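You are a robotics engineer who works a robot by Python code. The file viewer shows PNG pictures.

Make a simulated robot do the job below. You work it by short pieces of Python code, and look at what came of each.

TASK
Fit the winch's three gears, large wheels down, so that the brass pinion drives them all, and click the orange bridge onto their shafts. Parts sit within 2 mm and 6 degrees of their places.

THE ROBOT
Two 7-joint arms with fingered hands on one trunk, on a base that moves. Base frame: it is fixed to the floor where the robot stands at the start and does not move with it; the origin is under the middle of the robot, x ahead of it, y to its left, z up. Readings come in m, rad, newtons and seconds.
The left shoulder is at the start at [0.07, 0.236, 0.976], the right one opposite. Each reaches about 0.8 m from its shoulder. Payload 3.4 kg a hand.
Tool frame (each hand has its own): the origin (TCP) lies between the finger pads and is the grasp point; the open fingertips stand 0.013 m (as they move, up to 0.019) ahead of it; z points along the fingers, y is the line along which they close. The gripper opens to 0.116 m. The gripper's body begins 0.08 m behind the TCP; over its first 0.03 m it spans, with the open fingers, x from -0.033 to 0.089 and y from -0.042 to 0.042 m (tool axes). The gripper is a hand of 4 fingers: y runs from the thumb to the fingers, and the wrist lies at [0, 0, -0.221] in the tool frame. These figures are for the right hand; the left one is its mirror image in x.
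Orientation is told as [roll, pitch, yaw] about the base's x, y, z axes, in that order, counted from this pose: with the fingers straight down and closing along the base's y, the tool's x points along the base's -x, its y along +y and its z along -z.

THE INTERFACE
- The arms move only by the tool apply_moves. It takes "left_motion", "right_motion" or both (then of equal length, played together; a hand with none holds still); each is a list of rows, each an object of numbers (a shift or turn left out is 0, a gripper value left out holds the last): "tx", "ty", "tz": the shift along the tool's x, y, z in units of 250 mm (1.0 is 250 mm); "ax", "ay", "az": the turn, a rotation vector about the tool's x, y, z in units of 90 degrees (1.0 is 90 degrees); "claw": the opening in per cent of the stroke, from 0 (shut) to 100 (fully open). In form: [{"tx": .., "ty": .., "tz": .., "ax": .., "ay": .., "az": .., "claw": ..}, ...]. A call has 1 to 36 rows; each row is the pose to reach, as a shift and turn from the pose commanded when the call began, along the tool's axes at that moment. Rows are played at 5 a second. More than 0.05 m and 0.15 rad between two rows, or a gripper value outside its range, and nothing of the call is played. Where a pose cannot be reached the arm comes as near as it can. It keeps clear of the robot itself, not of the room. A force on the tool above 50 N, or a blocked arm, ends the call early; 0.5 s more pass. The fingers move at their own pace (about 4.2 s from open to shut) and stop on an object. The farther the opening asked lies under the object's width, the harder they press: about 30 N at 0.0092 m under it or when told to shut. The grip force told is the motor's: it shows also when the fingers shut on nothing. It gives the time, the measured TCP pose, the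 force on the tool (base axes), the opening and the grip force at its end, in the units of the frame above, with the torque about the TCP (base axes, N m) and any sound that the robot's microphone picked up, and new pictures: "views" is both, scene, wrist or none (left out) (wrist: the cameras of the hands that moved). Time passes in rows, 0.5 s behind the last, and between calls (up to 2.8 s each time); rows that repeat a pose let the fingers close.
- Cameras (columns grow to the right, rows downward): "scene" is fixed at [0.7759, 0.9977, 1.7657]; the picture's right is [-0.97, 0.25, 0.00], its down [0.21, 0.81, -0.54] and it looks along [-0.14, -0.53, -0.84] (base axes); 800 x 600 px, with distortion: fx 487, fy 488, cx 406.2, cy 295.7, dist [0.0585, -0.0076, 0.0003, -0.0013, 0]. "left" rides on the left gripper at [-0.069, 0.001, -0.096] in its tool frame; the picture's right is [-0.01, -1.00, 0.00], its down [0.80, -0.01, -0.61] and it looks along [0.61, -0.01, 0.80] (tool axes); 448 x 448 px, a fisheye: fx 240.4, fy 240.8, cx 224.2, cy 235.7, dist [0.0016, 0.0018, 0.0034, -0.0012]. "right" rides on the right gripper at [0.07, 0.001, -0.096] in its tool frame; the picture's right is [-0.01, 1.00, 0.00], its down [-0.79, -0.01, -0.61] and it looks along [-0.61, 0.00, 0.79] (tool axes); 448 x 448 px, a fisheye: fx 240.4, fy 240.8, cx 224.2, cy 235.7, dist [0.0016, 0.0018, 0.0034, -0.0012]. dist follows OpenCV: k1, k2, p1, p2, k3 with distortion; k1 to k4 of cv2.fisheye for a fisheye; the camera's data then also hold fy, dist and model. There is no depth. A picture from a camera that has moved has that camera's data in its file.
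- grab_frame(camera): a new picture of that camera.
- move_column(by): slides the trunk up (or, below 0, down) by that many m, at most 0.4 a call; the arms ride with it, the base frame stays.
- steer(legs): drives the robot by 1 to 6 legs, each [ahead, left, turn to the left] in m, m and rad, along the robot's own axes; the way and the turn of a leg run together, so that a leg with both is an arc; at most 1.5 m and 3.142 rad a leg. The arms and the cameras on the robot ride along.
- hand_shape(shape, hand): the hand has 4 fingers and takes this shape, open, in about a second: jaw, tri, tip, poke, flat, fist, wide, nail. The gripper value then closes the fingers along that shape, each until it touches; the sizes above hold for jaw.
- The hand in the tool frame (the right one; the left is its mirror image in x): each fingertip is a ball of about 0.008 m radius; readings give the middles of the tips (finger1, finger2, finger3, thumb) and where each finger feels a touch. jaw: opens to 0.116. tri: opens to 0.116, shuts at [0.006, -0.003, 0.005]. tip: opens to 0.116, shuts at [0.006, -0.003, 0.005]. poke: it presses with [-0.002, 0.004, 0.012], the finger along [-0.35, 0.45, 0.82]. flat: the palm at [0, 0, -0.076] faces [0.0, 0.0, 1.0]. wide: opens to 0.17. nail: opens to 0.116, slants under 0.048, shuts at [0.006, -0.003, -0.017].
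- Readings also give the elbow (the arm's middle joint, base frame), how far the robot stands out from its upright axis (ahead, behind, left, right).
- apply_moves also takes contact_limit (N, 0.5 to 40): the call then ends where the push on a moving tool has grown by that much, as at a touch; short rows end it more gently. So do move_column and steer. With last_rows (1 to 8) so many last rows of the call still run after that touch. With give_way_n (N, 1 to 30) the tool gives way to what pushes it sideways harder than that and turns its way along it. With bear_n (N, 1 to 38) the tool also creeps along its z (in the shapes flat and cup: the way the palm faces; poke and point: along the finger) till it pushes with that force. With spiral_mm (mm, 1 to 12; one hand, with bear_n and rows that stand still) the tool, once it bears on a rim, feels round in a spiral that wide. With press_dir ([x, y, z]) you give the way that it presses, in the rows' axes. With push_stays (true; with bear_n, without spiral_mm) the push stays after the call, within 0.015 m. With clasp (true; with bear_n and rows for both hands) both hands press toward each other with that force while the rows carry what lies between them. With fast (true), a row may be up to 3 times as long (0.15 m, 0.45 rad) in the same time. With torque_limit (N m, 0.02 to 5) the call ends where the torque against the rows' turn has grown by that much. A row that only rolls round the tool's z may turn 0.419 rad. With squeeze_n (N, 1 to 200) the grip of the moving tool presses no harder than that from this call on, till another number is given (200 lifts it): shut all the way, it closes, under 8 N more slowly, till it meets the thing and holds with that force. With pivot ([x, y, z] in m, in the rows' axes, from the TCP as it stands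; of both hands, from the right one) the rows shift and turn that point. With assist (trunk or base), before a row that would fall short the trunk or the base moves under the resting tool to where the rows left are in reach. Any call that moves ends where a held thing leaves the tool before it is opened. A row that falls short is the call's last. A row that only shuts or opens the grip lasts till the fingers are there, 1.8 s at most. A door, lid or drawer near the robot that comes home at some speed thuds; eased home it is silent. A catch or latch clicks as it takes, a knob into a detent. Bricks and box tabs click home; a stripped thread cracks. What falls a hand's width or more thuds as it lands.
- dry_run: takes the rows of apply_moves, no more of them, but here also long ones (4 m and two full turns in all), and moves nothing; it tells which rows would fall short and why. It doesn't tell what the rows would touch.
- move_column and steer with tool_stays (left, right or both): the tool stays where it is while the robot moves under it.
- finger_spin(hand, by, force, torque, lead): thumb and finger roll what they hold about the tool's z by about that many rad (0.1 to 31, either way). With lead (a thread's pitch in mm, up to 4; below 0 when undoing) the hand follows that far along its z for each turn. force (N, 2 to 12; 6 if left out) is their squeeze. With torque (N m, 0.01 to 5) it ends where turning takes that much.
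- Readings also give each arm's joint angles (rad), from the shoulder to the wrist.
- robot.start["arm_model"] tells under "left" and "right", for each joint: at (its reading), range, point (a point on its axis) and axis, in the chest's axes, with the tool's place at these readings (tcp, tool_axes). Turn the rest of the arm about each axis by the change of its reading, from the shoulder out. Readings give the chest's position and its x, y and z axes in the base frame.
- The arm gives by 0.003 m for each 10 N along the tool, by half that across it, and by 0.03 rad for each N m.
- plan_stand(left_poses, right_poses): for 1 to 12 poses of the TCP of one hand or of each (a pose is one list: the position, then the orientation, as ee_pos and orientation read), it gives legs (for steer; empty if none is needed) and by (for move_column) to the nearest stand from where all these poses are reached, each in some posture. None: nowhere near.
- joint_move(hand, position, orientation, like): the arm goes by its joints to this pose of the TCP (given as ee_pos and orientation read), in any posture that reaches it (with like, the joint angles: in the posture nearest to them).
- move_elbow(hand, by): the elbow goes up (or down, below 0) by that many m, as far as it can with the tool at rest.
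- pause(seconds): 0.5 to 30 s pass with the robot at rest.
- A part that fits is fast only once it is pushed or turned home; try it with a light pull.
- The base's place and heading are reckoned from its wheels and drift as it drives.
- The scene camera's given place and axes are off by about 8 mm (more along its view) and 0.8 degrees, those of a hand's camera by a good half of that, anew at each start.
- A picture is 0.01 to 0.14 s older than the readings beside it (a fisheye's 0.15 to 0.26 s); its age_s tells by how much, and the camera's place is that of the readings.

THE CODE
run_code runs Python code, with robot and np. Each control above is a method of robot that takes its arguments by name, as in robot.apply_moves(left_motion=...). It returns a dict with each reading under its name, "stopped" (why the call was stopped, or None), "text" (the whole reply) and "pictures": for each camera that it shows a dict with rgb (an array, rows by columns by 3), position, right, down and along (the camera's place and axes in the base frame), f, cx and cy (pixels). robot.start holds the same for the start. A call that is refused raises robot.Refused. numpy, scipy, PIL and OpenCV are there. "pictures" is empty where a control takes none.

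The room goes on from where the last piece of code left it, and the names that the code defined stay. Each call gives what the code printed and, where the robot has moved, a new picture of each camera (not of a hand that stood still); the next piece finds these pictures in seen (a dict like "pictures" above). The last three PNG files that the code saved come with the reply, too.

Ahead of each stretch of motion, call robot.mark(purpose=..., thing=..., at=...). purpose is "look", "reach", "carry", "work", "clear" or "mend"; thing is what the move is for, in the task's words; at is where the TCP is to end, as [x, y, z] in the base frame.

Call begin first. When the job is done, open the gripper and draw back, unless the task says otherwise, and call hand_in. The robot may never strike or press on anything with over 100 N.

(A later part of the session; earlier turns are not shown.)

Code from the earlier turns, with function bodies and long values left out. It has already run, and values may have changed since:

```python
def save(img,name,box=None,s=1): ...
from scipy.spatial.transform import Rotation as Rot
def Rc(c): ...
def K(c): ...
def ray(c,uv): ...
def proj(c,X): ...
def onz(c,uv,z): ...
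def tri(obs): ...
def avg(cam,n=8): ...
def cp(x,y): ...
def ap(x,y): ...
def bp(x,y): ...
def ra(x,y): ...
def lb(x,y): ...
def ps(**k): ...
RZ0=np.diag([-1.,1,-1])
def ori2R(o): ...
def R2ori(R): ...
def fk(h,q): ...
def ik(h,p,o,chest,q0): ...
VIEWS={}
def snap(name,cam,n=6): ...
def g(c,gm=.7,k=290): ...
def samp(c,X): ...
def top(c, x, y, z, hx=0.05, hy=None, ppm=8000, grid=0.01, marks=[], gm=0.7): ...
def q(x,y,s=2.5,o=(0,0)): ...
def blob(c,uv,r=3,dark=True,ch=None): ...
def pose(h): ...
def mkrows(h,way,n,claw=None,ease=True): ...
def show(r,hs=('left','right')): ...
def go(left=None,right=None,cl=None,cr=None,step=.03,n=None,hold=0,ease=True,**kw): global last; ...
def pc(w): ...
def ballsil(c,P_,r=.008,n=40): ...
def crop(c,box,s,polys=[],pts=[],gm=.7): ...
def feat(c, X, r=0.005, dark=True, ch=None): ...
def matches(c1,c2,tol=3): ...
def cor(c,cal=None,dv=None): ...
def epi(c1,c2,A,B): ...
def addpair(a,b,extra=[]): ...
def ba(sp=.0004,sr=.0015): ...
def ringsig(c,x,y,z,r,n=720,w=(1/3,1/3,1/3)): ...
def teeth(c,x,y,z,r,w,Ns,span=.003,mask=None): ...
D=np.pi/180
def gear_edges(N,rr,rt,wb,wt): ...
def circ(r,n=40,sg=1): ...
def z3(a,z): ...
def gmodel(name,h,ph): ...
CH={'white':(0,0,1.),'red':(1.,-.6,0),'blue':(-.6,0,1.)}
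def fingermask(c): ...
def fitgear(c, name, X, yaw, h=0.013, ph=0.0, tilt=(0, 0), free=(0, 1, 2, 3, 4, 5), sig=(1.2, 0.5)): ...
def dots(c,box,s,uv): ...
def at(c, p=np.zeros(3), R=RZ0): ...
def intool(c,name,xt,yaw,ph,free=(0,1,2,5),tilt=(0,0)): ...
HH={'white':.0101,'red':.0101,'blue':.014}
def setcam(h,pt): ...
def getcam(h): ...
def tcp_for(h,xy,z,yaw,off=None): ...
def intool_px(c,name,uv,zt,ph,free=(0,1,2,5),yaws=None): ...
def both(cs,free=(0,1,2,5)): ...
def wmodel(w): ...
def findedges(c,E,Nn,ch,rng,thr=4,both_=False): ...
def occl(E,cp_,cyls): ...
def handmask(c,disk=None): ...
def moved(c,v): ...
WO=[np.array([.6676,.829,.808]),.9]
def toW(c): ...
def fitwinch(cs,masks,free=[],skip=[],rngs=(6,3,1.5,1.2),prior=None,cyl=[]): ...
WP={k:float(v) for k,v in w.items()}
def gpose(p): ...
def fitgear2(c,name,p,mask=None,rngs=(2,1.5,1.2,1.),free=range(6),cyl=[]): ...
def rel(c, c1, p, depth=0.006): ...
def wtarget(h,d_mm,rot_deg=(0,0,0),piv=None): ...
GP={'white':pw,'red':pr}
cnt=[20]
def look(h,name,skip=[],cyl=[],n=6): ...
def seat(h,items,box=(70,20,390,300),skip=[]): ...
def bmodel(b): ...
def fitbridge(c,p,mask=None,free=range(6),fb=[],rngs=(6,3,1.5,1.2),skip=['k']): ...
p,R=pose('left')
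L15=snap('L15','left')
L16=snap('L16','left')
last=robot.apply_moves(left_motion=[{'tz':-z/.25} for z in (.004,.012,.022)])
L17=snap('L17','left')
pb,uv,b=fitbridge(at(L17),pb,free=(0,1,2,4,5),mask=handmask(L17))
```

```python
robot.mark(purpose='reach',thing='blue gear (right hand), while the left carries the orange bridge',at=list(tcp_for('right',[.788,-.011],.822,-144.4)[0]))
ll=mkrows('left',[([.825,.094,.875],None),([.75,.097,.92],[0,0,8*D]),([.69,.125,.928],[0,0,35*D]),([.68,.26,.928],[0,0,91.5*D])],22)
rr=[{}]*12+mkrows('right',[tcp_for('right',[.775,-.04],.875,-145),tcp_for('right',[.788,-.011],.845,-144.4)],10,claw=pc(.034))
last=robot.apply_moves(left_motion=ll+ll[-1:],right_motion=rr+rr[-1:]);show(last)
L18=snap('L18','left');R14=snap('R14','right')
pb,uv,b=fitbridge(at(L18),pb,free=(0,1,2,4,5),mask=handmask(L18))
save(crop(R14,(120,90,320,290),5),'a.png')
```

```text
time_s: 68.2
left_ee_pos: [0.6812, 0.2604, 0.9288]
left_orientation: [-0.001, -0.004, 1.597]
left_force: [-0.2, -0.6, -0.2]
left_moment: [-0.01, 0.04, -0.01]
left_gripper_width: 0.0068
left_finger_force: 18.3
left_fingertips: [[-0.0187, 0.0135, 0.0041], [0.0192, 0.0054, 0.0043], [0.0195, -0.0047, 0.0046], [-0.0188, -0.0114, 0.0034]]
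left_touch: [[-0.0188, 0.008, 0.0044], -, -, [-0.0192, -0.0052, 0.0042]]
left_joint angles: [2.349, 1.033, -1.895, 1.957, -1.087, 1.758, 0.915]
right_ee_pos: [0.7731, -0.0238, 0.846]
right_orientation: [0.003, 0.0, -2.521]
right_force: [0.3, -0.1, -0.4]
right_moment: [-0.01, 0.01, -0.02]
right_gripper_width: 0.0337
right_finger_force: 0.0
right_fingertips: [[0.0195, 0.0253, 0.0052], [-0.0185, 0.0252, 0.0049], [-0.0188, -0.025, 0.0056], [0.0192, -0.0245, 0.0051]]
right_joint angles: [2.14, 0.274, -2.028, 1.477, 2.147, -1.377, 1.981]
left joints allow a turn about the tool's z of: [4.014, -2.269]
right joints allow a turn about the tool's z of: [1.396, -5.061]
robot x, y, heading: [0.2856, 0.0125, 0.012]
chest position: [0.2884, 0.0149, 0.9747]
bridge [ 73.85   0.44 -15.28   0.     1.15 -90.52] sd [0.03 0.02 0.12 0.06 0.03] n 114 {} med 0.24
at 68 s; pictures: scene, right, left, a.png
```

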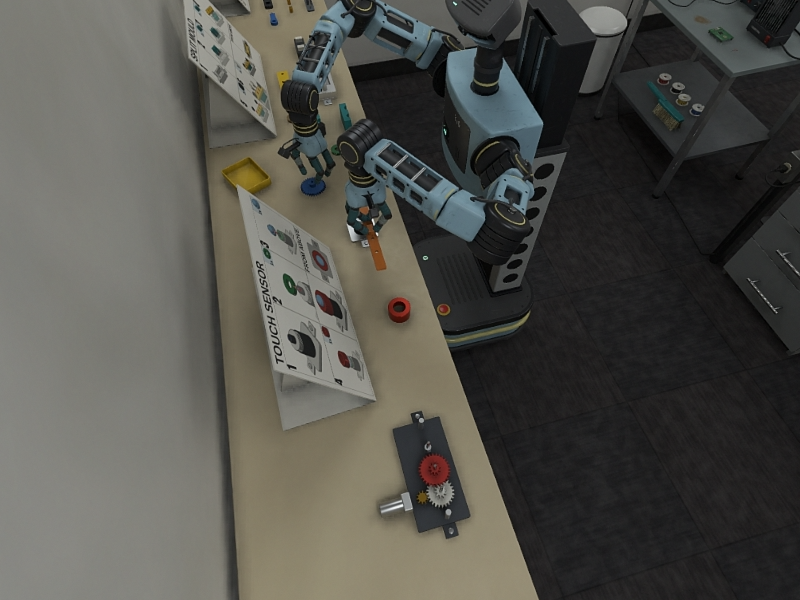

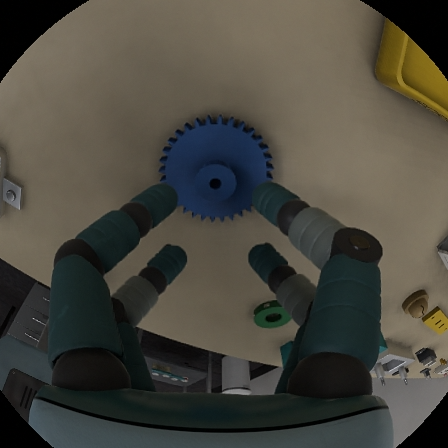

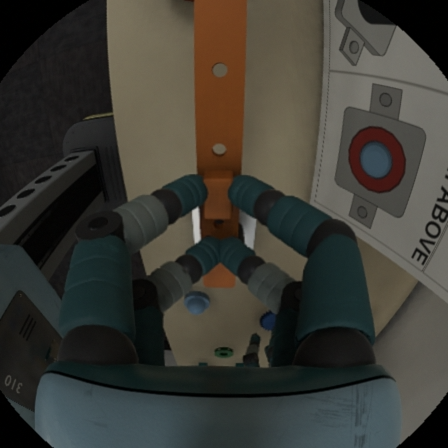

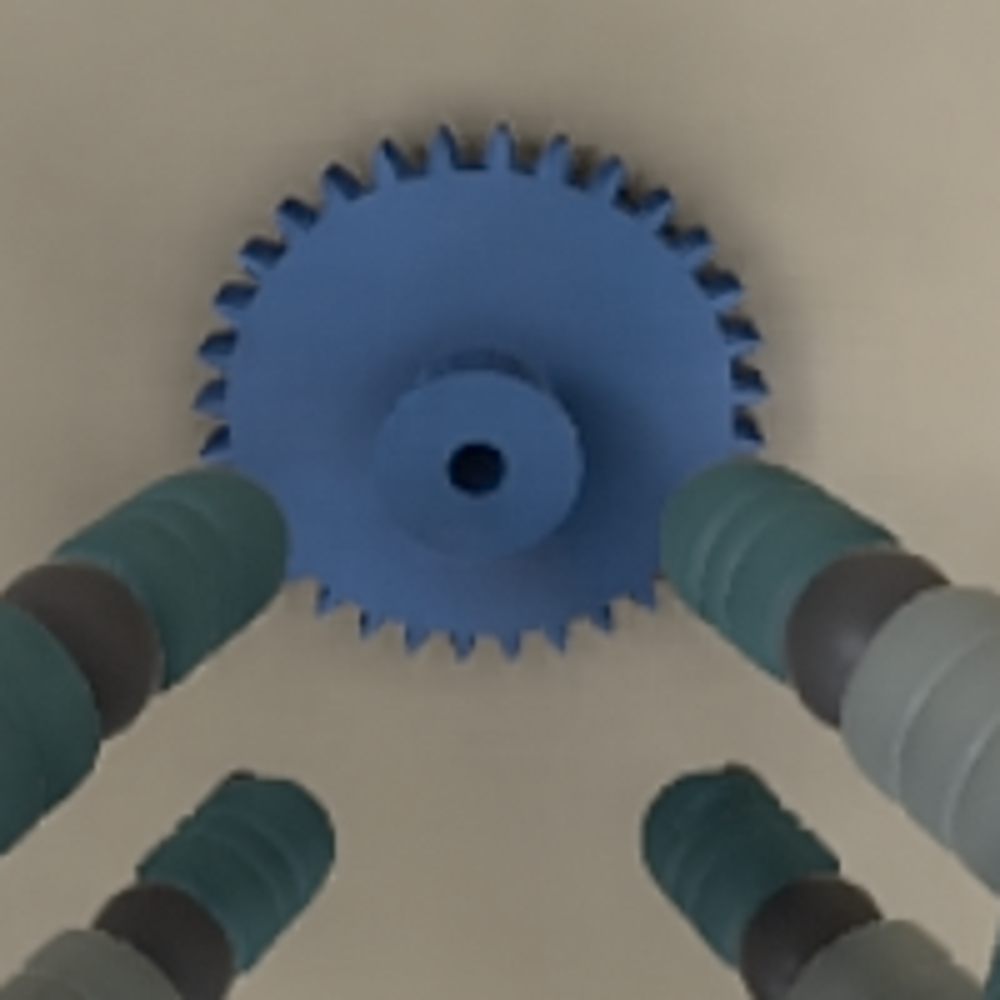

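```python
HH['blue']=.0131
t,p,sc,uv,_=intool_px(R14,'blue',(215,183.3),.039,0);pB,uv=fitgear2(at(R14),'blue',p,free=(0,1,2,5));print(t,sc)
t=RZ0@pB[:3];d=t-np.array([18.0,-1.5,15.6]);print(d)
assert np.abs(d[:2]).max()<6 and 20<d[2]<28
p,R=pose('right')
go(right=[(p+R@(d*[1,1,.5])/1000,None),(p+R@d/1000,None)],n=4,hold=1,cr=pc(.030))
R15=snap('R15','right')
t,p,sc,uv,_=intool(R15,'blue',[.018,-.0015,.0156],pB[5],0);pB,uv=fitgear2(at(R15),'blue',p,free=(0,1,2,5))
save(dots(R15,(120,90,320,290),5,uv),'a.png')
```

```text
blue [-16.77  -1.65 -36.92   0.     0.     5.82] n 257 bias [-0.05  0.04 -0.03] med 0.2
[16.5628 -1.7824 37.6391] 1.3521087011381754
[-1.2281 -0.1532 21.3233]
time_s: 69.5
right_ee_pos: [0.7712, -0.0224, 0.8227]
right_orientation: [0.003, 0.0, -2.521]
right_force: [0.3, 0.3, -0.5]
right_moment: [-0.03, 0.03, 0.01]
right_gripper_width: 0.0295
right_finger_force: 0.0
right_fingertips: [[0.0187, 0.0231, 0.0037], [-0.0189, 0.0233, 0.0051], [-0.0186, -0.0231, 0.004], [0.0186, -0.0233, 0.0051]]
right_joint angles: [2.108, 0.276, -2.044, 1.506, 2.117, -1.333, 2.002]
right joints allow a turn about the tool's z of: [1.222, -5.061]
robot x, y, heading: [0.2856, 0.0125, 0.012]
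chest position: [0.2885, 0.015, 0.9747]
stopped: None
blue [-18.06  -0.34 -16.98   0.     0.     5.87] n 251 bias [ 0.03  0.11 -0.17] med 0.28
at 69 s; pictures: scene, right, a.png
```

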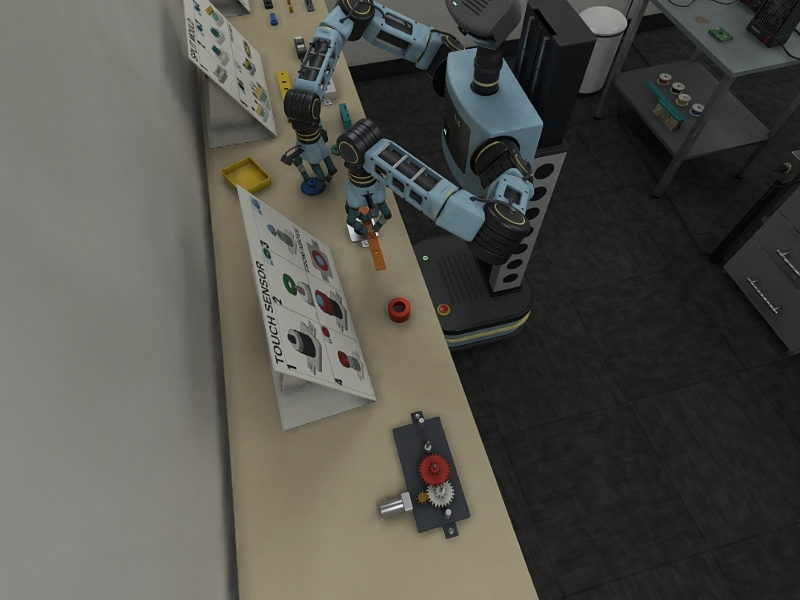

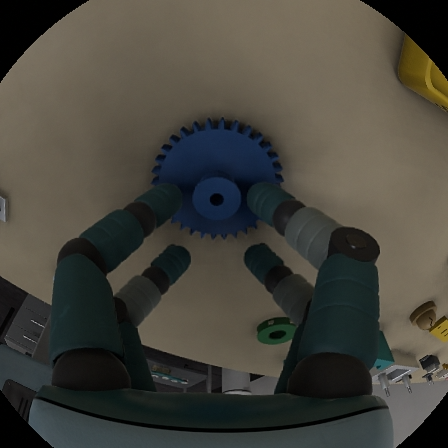

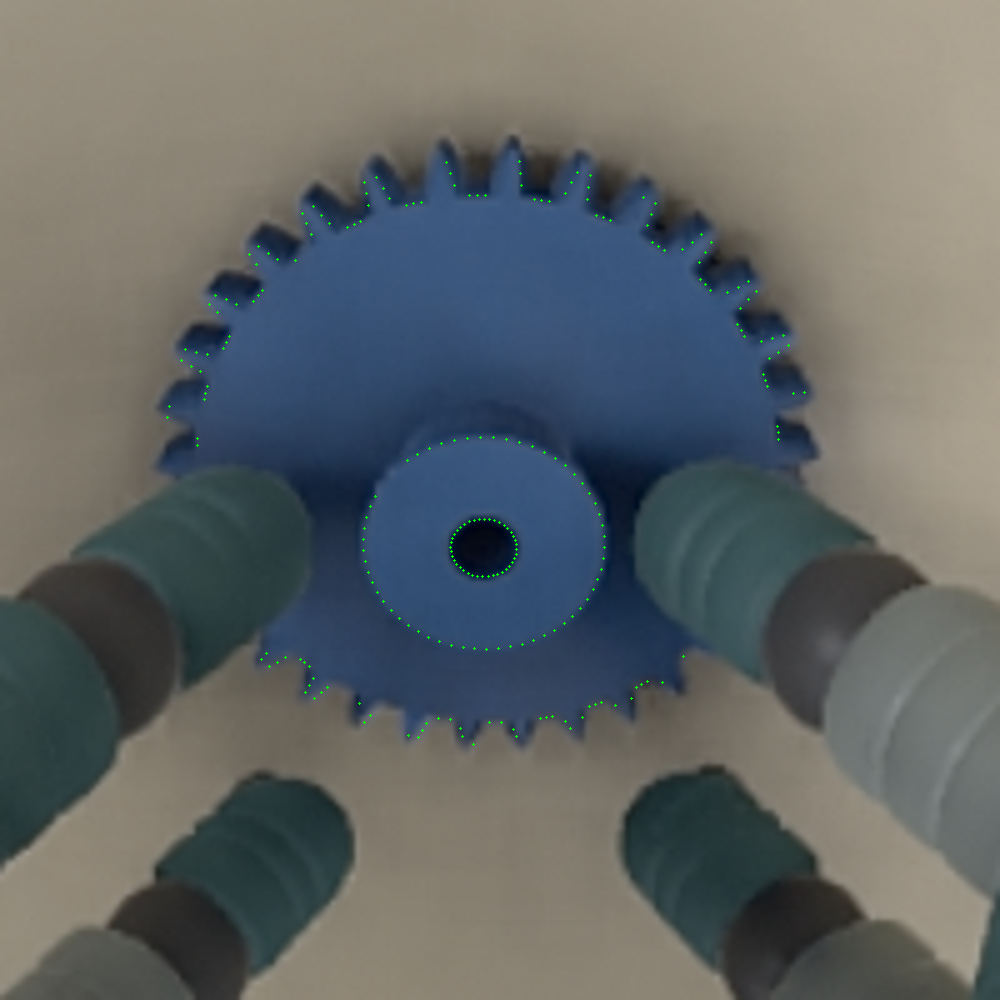

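```python
last=robot.apply_moves(right_motion=[{'claw':0,'tz':.0014/.25,'ty':.001/.25}]*5,squeeze_n=12);show(last,['right'])
R16=snap('R16','right')
t,p,sc,uv,_=intool(R16,'blue',[.018,-.0015,.0156],pB[5],0);pB,uv=fitgear2(at(R16),'blue',p)
if last['right_finger_force']>8 and abs(t[0]-18)<2.5 and max(abs(pB[3]),abs(pB[4]))<3:
    robot.mark(purpose='carry',thing='blue gear',at=[0.654,0.738,0.850])
    last=robot.apply_moves(right_motion=[{'tz':-z/.25} for z in (.004,.012,.022)]);show(last,['right'])
    R16=snap('R17','right')
    t,p,sc,uv,_=intool(R16,'blue',[.018,-.0015,.0156],pB[5],0,free=range(6));pB,uv=fitgear2(at(R16),'blue',p)
save(dots(R16,(120,90,320,290),5,uv),'a.png')
```

```text
time_s: 71.0
right_ee_pos: [0.7731, -0.0229, 0.8224]
right_orientation: [0.002, 0.002, -2.521]
right_force: [-0.3, 0.7, 2.2]
right_mean force: [-0.49, 0.61, 2.6]
right_moment: [0.04, -0.01, 0.0]
right_gripper_width: 0.0125
right_finger_force: 11.0
right_fingertips: [[0.0194, 0.0191, 0.0042], [-0.0188, 0.0066, 0.0051], [-0.0195, -0.0105, 0.0046], [0.0186, -0.0166, 0.0051]]
right_touch: [[0.0187, 0.0122, 0.004], -, -, [0.0171, -0.016, 0.0113]]
right_joint angles: [2.105, 0.279, -2.044, 1.504, 2.114, -1.332, 1.997]
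right joints allow a turn about the tool's z of: [1.222, -5.061]
robot x, y, heading: [0.2856, 0.0125, 0.012]
chest position: [0.2881, 0.0151, 0.9747]
blue [-18.06  -0.98 -15.54  -0.46   1.75   5.59] n 218 bias [ 0.01  0.26 -0.14] med 0.29
time_s: 72.1
right_ee_pos: [0.7715, -0.0246, 0.8426]
right_orientation: [0.003, 0.0, -2.521]
right_force: [0.6, -0.7, 0.4]
right_moment: [0.01, 0.01, 0.0]
right_gripper_width: 0.0131
right_finger_force: 5.1
right_fingertips: [[0.0192, 0.0175, 0.0046], [-0.0187, 0.0054, 0.003], [-0.019, -0.0073, 0.0035], [0.0197, -0.0162, 0.004]]
right_touch: [[0.019, 0.0113, 0.0041], -, -, [0.0188, -0.0096, 0.0054]]
right_joint angles: [2.143, 0.276, -2.037, 1.485, 2.15, -1.37, 1.981]
right joints allow a turn about the tool's z of: [1.396, -5.061]
robot x, y, heading: [0.2856, 0.0125, 0.012]
chest position: [0.2884, 0.015, 0.9747]
blue [-18.8   -0.62 -14.69  -0.28   2.36   6.24] n 218 bias [-0.12  0.24 -0.14] med 0.31
at 72 s; pictures: scene, right, a.png
```

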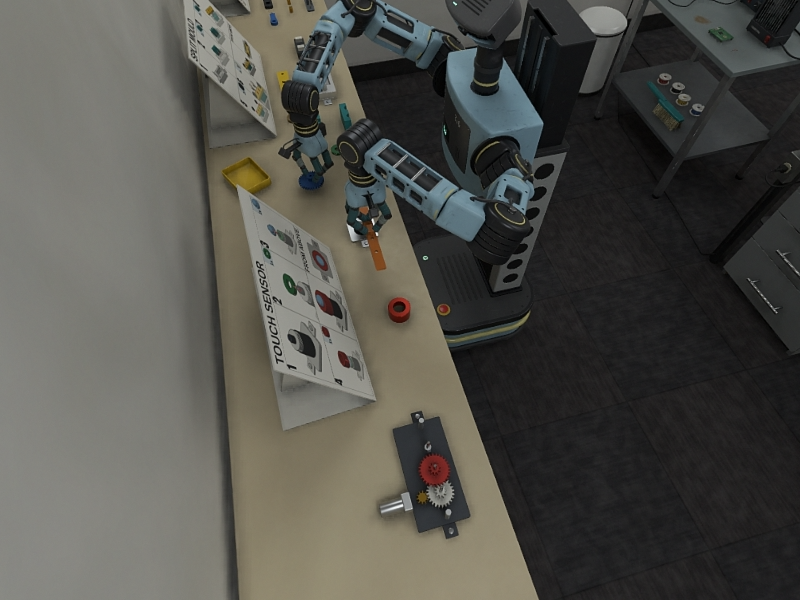

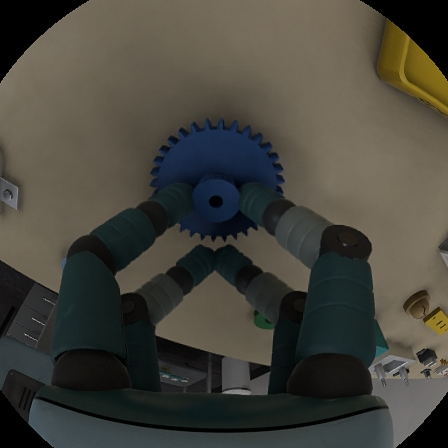

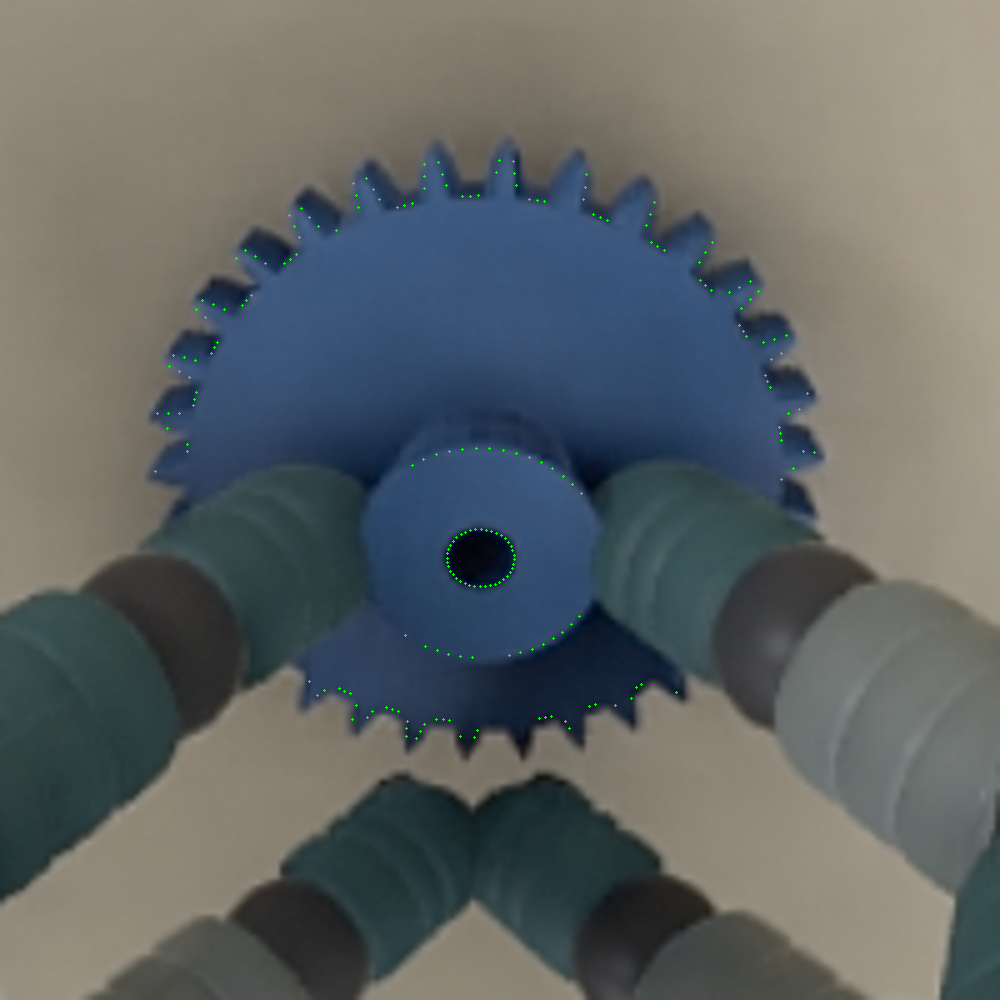

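```python
CH['blue']=(-1.,0,1.)
for n in ('R15','R16','R17'): pB,uv=fitgear2(at(VIEWS[n]),'blue',[-18.1,-.5,-16.5,0,0,5.9],rngs=(3,2,1.5,1.2,1))
go(right=[([.755,-.0246,.875],None),([.674,-.025,.915],[0,0,-150*D])],n=8,cr=0,squeeze_n=12)
last=robot.steer(legs=[[-0.011,0.76,0]]);show(last)
R18=snap('R18','right');L19=snap('L19','left')
pB,uv=fitgear2(at(R18),'blue',pB,rngs=(3,2,1.5,1.2,1));GP['blue']=pB
pb,_,b=fitbridge(at(L19),pb,free=(0,1,2,4,5),mask=handmask(L19))
E=np.concatenate([a[1] for a in wmodel(WP)])
save(dots(R18,(40,0,360,280),4,np.r_[uv,proj(toW(cor(R18)),E)]),'a.png')
```

```text
blue [-17.93  -0.49 -17.33  -0.63   0.15   5.62] n 266 bias [ 0.2   0.13 -0.03] med 0.31
blue [-17.96  -1.   -15.14  -0.47   0.13   5.45] n 236 bias [0.13 0.15 0.02] med 0.24
blue [-18.45  -0.63 -14.67  -0.38   0.59   6.13] n 232 bias [0.12 0.09 0.03] med 0.24
time_s: 74.3
right_ee_pos: [0.6756, -0.0236, 0.9182]
right_orientation: [0.0, 0.003, -2.617]
right_force: [0.5, -0.5, 0.6]
right_moment: [0.0, 0.0, 0.03]
right_gripper_width: 0.0121
right_finger_force: 5.3
right_fingertips: [[0.0184, 0.0176, 0.0032], [-0.0187, 0.0054, 0.003], [-0.0192, -0.0082, 0.0031], [0.0198, -0.016, 0.0056]]
right_touch: [[0.0206, 0.0115, 0.0043], -, -, [0.0187, -0.0101, 0.0055]]
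right_joint angles: [2.382, 0.408, -1.927, 1.801, 2.288, -1.445, 2.267]
right joints allow a turn about the tool's z of: [1.047, -5.411]
robot x, y, heading: [0.2856, 0.0125, 0.012]
chest position: [0.2882, 0.0149, 0.9748]
stopped: None
time_s: 78.4
left_ee_pos: [0.6525, 1.0155, 0.9287]
left_orientation: [-0.001, -0.002, 1.601]
left_force: [-0.1, -0.4, -0.5]
left_moment: [-0.05, 0.01, 0.0]
left_gripper_width: 0.0063
left_finger_force: 17.5
left_fingertips: [[-0.0186, 0.0119, 0.0043], [0.0192, 0.0054, 0.0043], [0.0195, -0.0047, 0.0046], [-0.0188, -0.0114, 0.0034]]
left_touch: [[-0.019, 0.0062, 0.0045], -, -, [-0.0193, -0.0069, 0.0039]]
left_joint angles: [2.347, 1.031, -1.895, 1.955, -1.086, 1.756, 0.915]
right_ee_pos: [0.6489, 0.7311, 0.9179]
right_orientation: [-0.001, -0.001, -2.607]
right_force: [0.0, -0.5, -1.2]
right_moment: [-0.01, 0.01, -0.01]
right_gripper_width: 0.012
right_finger_force: 5.6
right_fingertips: [[0.0187, 0.0186, 0.0029], [-0.0187, 0.0054, 0.003], [-0.0192, -0.0082, 0.0031], [0.0198, -0.016, 0.0056]]
right_touch: [[0.0191, 0.0124, 0.0029], -, -, [0.0186, -0.0096, 0.005]]
right_joint angles: [2.382, 0.41, -1.929, 1.801, 2.288, -1.445, 2.264]
robot x, y, heading: [0.2602, 0.7628, 0.02]
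chest position: [0.2618, 0.7672, 0.9747]
blue [-18.47  -0.31 -14.97   0.68   0.39   6.38] n 216 bias [ 0.11  0.11 -0.04] med 0.21
bridge [ 73.61   0.15 -14.83   0.     0.64 -90.64] sd [0.03 0.02 0.13 0.07 0.03] n 113 {} med 0.25
at 78 s; pictures: scene, right, left, a.png
```

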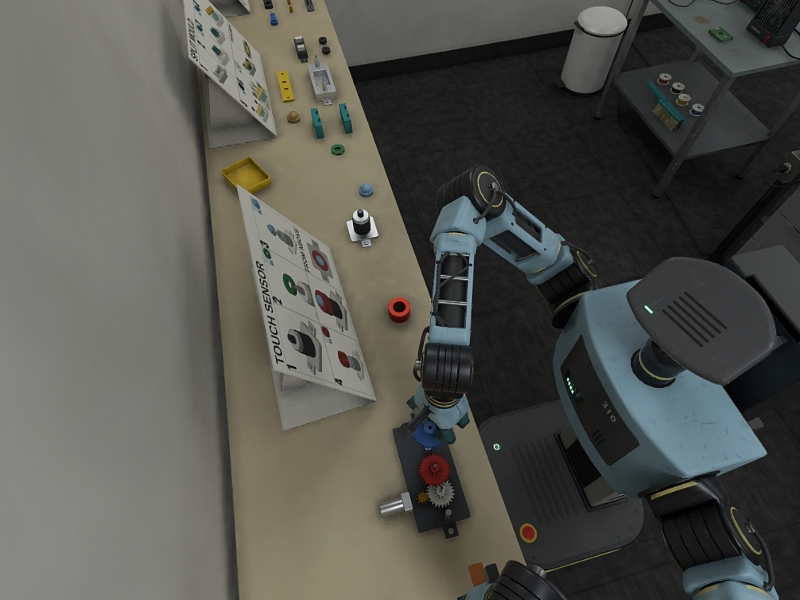

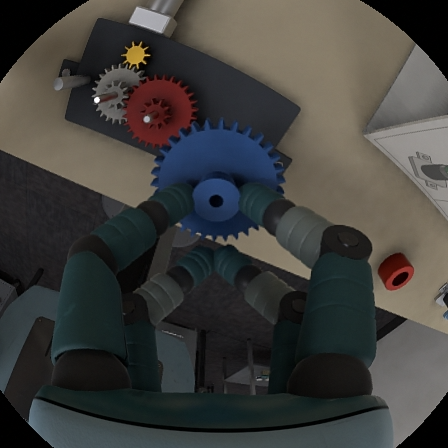

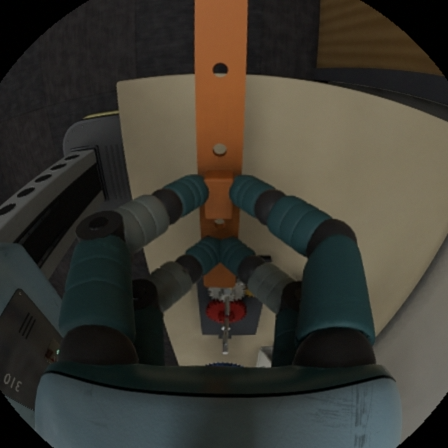

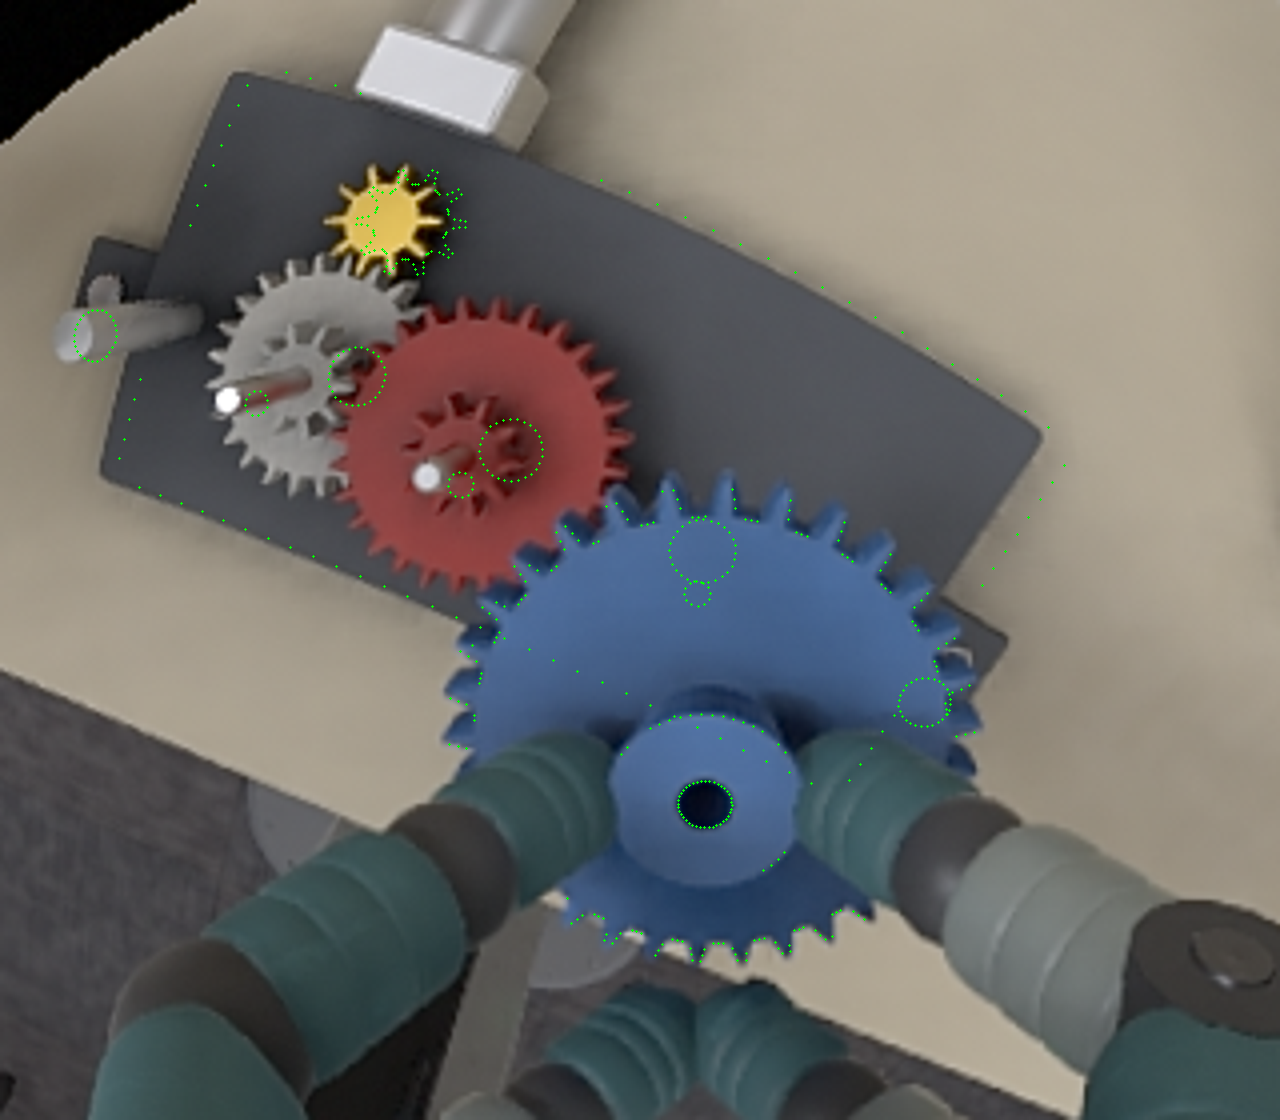

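```python
c=cor(R18);a=onz(c,q(228,400,4,(40,0)),.8563);b_=onz(c,q(427,477,4,(40,0)),.8563);print(a,b_)
WO[0]=np.r_[b_[:2]+[-.0009,.03824],.8068]
GC=[(0,0,.028,.003,.0105),(0,-.03824,.032,.012,.0195),(0,-.03824,.013,.019,.029)]
bot,Rg_,yw,Rwb,c1=look('right','blue',cyl=GC);print(yw%11.25)
c=VIEWS['R%d'%cnt[0]];m=handmask(c,(RZ0@GP['blue'][:3]/1000,.036))
pr_,_=fitgear2(c1,'red',[0,-38.24,19,0,0,169.7],m,cyl=[(0,-.03824,.0035,0,.05)]);pw_,_=fitgear2(c1,'white',[0,0,10,0,0,-67.5],m,cyl=GC[1:]+[(0,0,.0035,0,.05)])
print('wanted',(90-(180-10*(-90-pr_[5]-9.2))/32)%11.25)
def reg(c,c1):
    c=cor(c);R=Rc(c)@Rc(c1).T;WO[0]=c['position']-R@c1['position'];WO[1]=Rot.from_matrix(R).as_rotvec()[2]/D;print('WO',WO)
reg(c,c1)
```

```text
[0.6667 0.8331 0.8563] [0.6677 0.7953 0.8563]
blue [-18.48  -0.31 -14.95   0.7    0.48   6.4 ] n 216 bias [ 0.11  0.14 -0.05] med 0.23
edges [195] med px [np.float64(0.105)]
bottom mm [ -3.92 -92.39  88.38] axis lean deg [-1.05  0.54] yaw -144.58 | winch origin [0.6655 0.8335 0.8078] [0.18 0.37 1.61]
1.667607332465792
red [ -0.84 -37.7   16.39  -0.67   0.88 169.64] n 184 bias [0.5  0.08 0.  ] med 0.58
white [ -0.19   0.57   8.85   0.06  -0.39 -67.86] n 200 bias [0.08 0.   0.  ] med 0.13
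wanted 0.3622788848949199
WO [array([0.6662, 0.834 , 0.8055]), np.float64(1.5186202796172699)]
at 78 s; pictures: a.png
```

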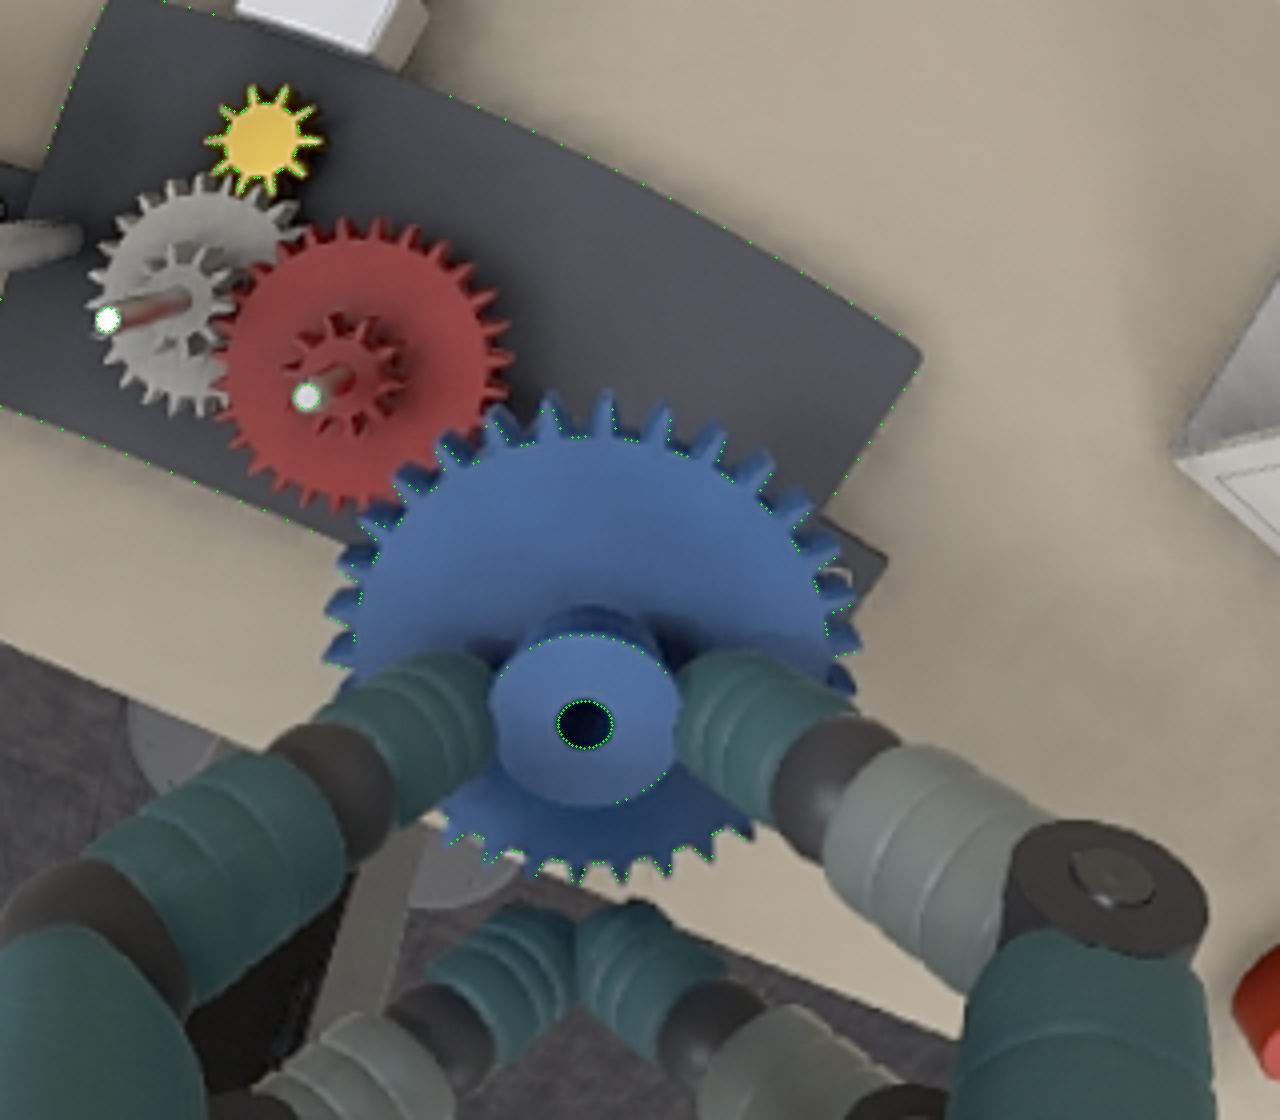

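```python
robot.mark(purpose='carry',thing='blue gear',at=[0.652,0.7435,0.850])
go(right=[wtarget('right',[3.92,11.89,53.5-88.38],(.5,1.0,-1.3))],n=4,hold=1)
bot,Rg_,yw,Rwb,c1=look('right','blue',cyl=GC);print(yw%11.25)
```

```text
time_s: 79.8
right_ee_pos: [0.6528, 0.7425, 0.8819]
right_orientation: [-0.013, -0.012, -2.633]
right_force: [-0.3, 0.0, 0.0]
right_moment: [0.02, 0.03, -0.02]
right_gripper_width: 0.012
right_finger_force: 4.9
right_fingertips: [[0.0187, 0.0186, 0.0029], [-0.0187, 0.0054, 0.003], [-0.0192, -0.0082, 0.0031], [0.0198, -0.016, 0.0056]]
right_touch: [[0.02, 0.0122, 0.004], -, -, [0.0192, -0.0091, 0.0052]]
right_joint angles: [2.314, 0.365, -1.955, 1.803, 2.25, -1.372, 2.309]
right joints allow a turn about the tool's z of: [1.047, -5.411]
robot x, y, heading: [0.2603, 0.7624, 0.02]
chest position: [0.2614, 0.7652, 0.975]
stopped: None
blue [-18.48  -0.32 -14.92   0.53   0.53   6.43] n 218 bias [ 0.12  0.15 -0.02] med 0.23
edges [189] med px [np.float64(0.102)]
bottom mm [  0.48 -77.25  52.38] axis lean deg [0.14 0.  ] yaw -145.87 | winch origin [0.666  0.8292 0.8075] [0.12 0.11 1.44]
0.3768801437541356
at 80 s; pictures: scene, right, a.png
```

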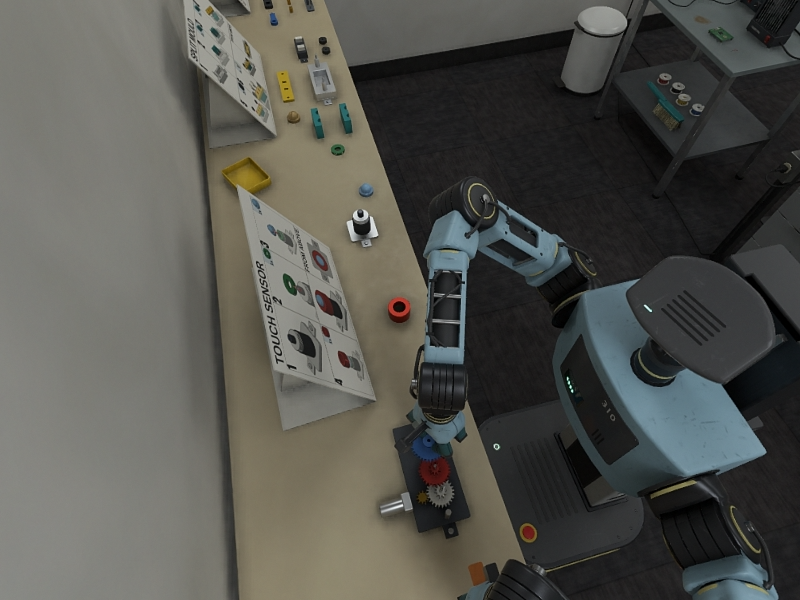

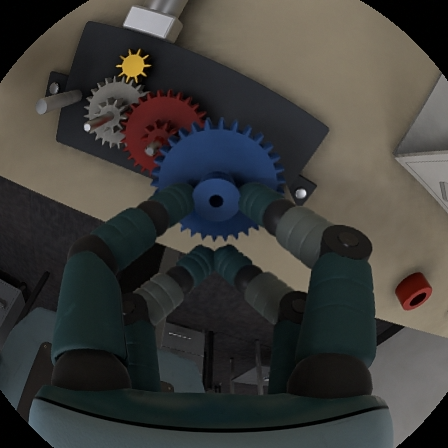

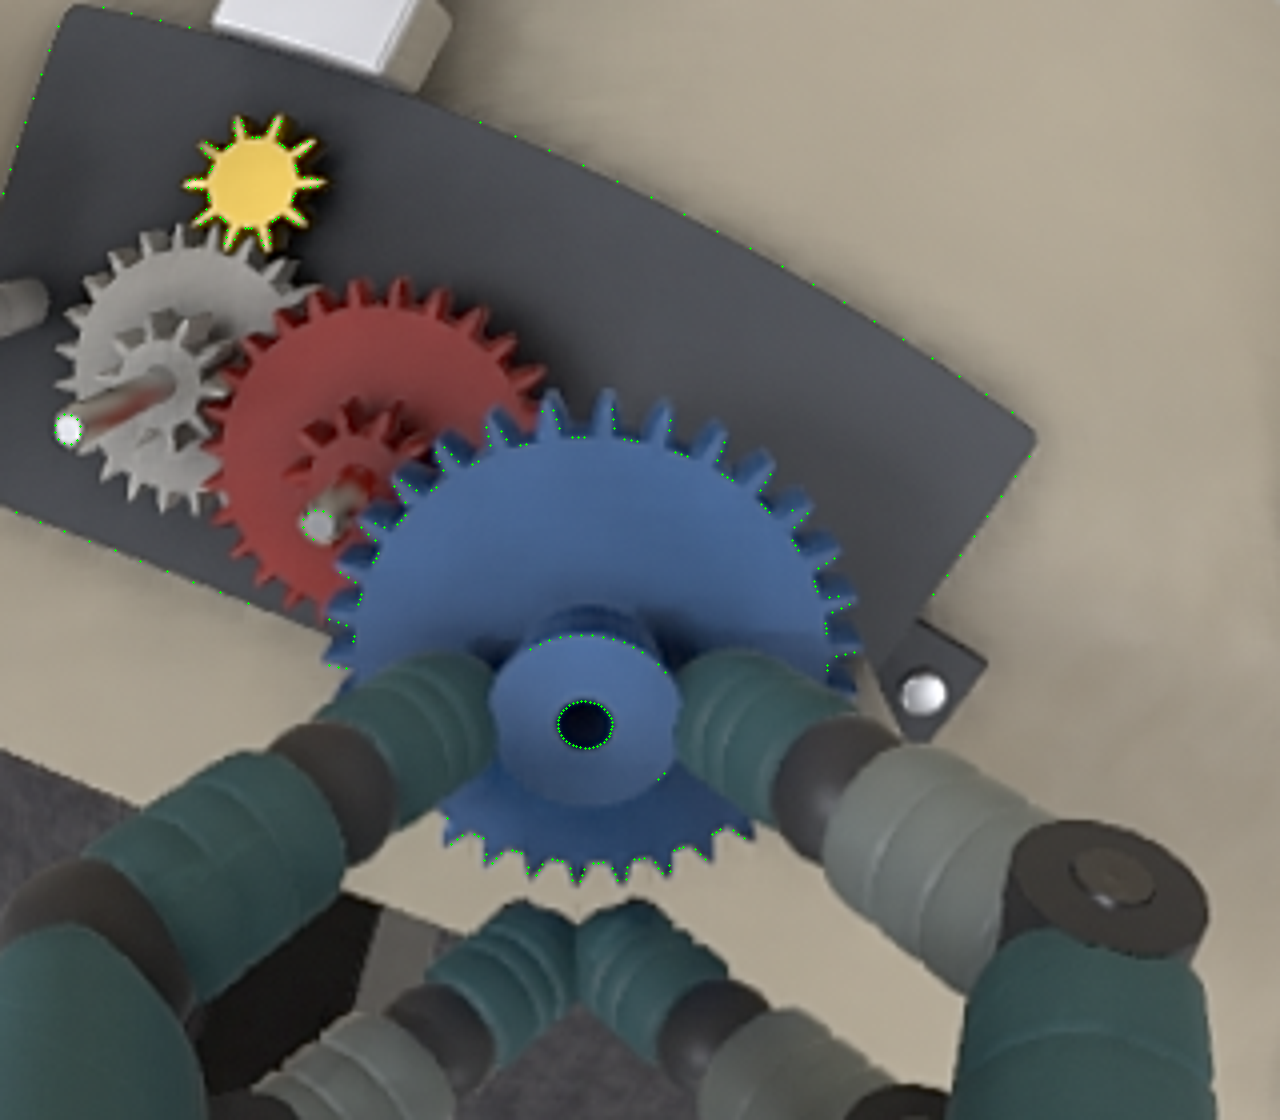

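```python
reg(VIEWS['R%d'%cnt[0]],c1)
go(right=[wtarget('right',[-.48,-3.25,-.7])],n=2,hold=1)
bot,Rg_,yw,Rwb,c1=look('right','blue',cyl=GC);print(yw%11.25)
```

```text
WO [array([0.6665, 0.8304, 0.8074]), np.float64(1.4587767044953837)]
time_s: 80.6
right_ee_pos: [0.6519, 0.738, 0.882]
right_orientation: [-0.013, -0.01, -2.633]
right_force: [0.2, 0.0, -0.6]
right_moment: [0.02, -0.03, 0.0]
right_gripper_width: 0.012
right_finger_force: 4.9
right_fingertips: [[0.0187, 0.0186, 0.0029], [-0.0187, 0.0054, 0.003], [-0.0192, -0.0082, 0.0031], [0.0198, -0.016, 0.0056]]
right_touch: [[0.0196, 0.0116, 0.0037], -, -, [0.0194, -0.0096, 0.0054]]
right_joint angles: [2.316, 0.38, -1.958, 1.815, 2.246, -1.372, 2.309]
right joints allow a turn about the tool's z of: [1.047, -5.411]
robot x, y, heading: [0.2603, 0.7625, 0.02]
chest position: [0.2614, 0.7652, 0.975]
stopped: None
blue [-18.46  -0.33 -15.     0.63   0.43   6.36] n 218 bias [ 0.11  0.09 -0.03] med 0.2
edges [196] med px [np.float64(0.104)]
bottom mm [  0.53 -80.93  52.37] axis lean deg [0.18 0.05] yaw -146.02 | winch origin [0.6649 0.8283 0.8076] [0.08 0.01 1.51]
0.23337442163040123
at 81 s; pictures: scene, right, a.png
```

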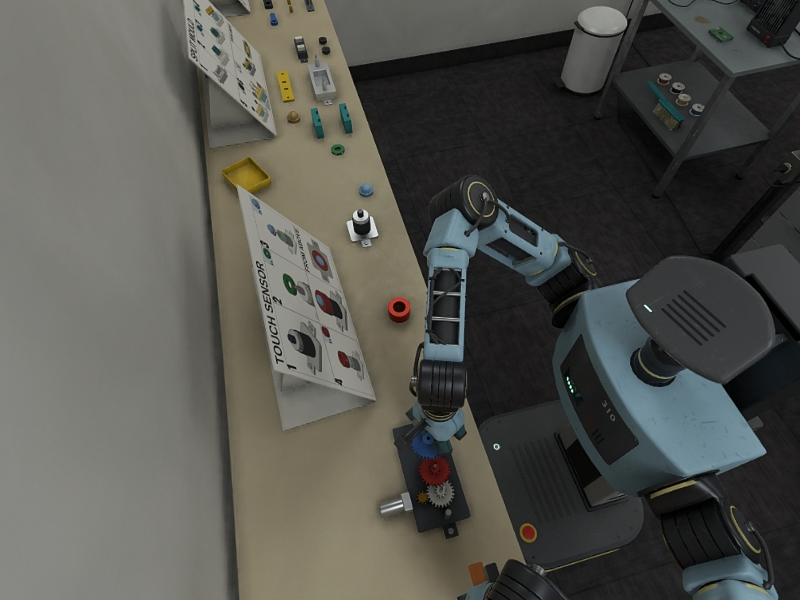

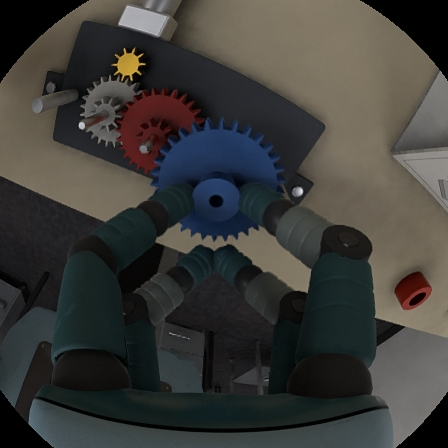

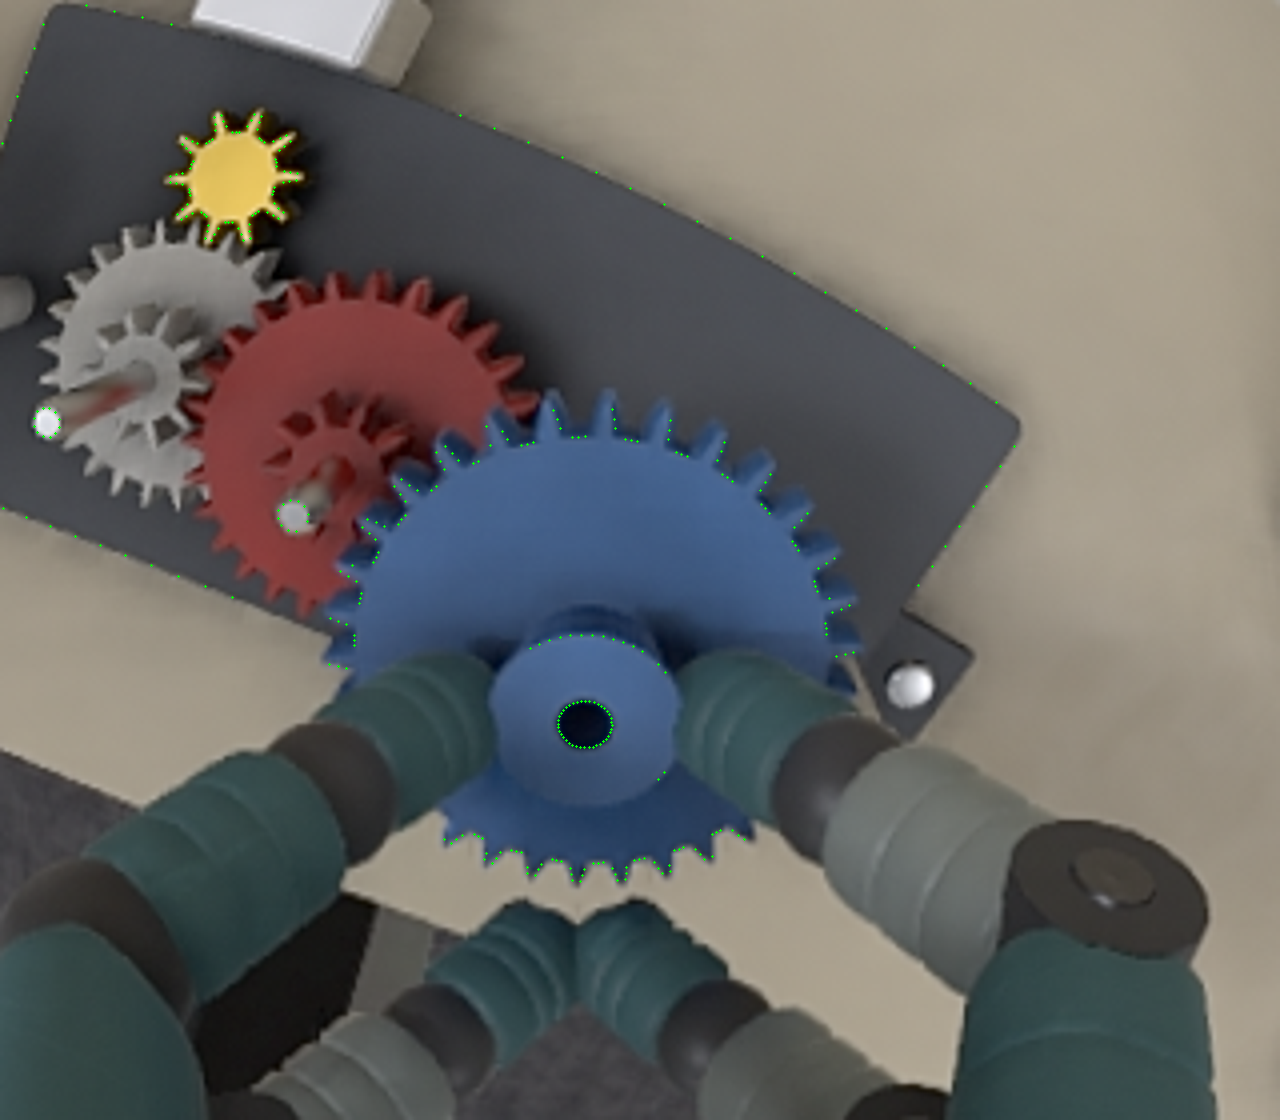

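```python
go(right=[wtarget('right',[-.4,.35,-1.5]),wtarget('right',[-.4,.35,-33.5])],n=12,ease=False,contact_limit=3)
bot,Rg_,yw,Rwb,c1=look('right','blue',cyl=GC);print(yw%11.25)
```

```text
time_s: 83.8
right_ee_pos: [0.6512, 0.7385, 0.8504]
right_orientation: [-0.013, -0.01, -2.633]
right_force: [0.2, 0.0, 0.5]
right_moment: [0.01, 0.0, 0.05]
right_gripper_width: 0.0125
right_finger_force: 7.9
right_fingertips: [[0.0187, 0.0186, 0.0029], [-0.0187, 0.0054, 0.003], [-0.0192, -0.0077, 0.0033], [0.0186, -0.016, 0.0039]]
right_touch: [[0.0198, 0.0118, 0.0038], -, -, [0.0188, -0.0097, 0.0031]]
right_joint angles: [2.281, 0.368, -2.004, 1.859, 2.201, -1.292, 2.33]
right joints allow a turn about the tool's z of: [1.047, -5.411]
robot x, y, heading: [0.2602, 0.7625, 0.02]
chest position: [0.2622, 0.7648, 0.9757]
stopped in row 12 (right hand): the force on the tool changed by as much as was asked; the commanded pose now lies on the row's line, as far along as the tool got
stopped: stopped in row 12 (right hand): the force on the tool changed by as much as was asked; the commanded pose now lies on the row's line, as far along as the tool got
blue [-18.24  -0.41 -14.92   0.66   0.34   6.73] n 197 bias [ 0.17  0.1  -0.03] med 0.32
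edges [170] med px [np.float64(0.107)]
bottom mm [ -0.16 -80.87  20.68] axis lean deg [0.23 0.21] yaw -145.6 | winch origin [0.6648 0.8287 0.8079] [0.18 0.02 1.47]
0.6486999558707964
at 84 s; pictures: scene, right, a.png
```

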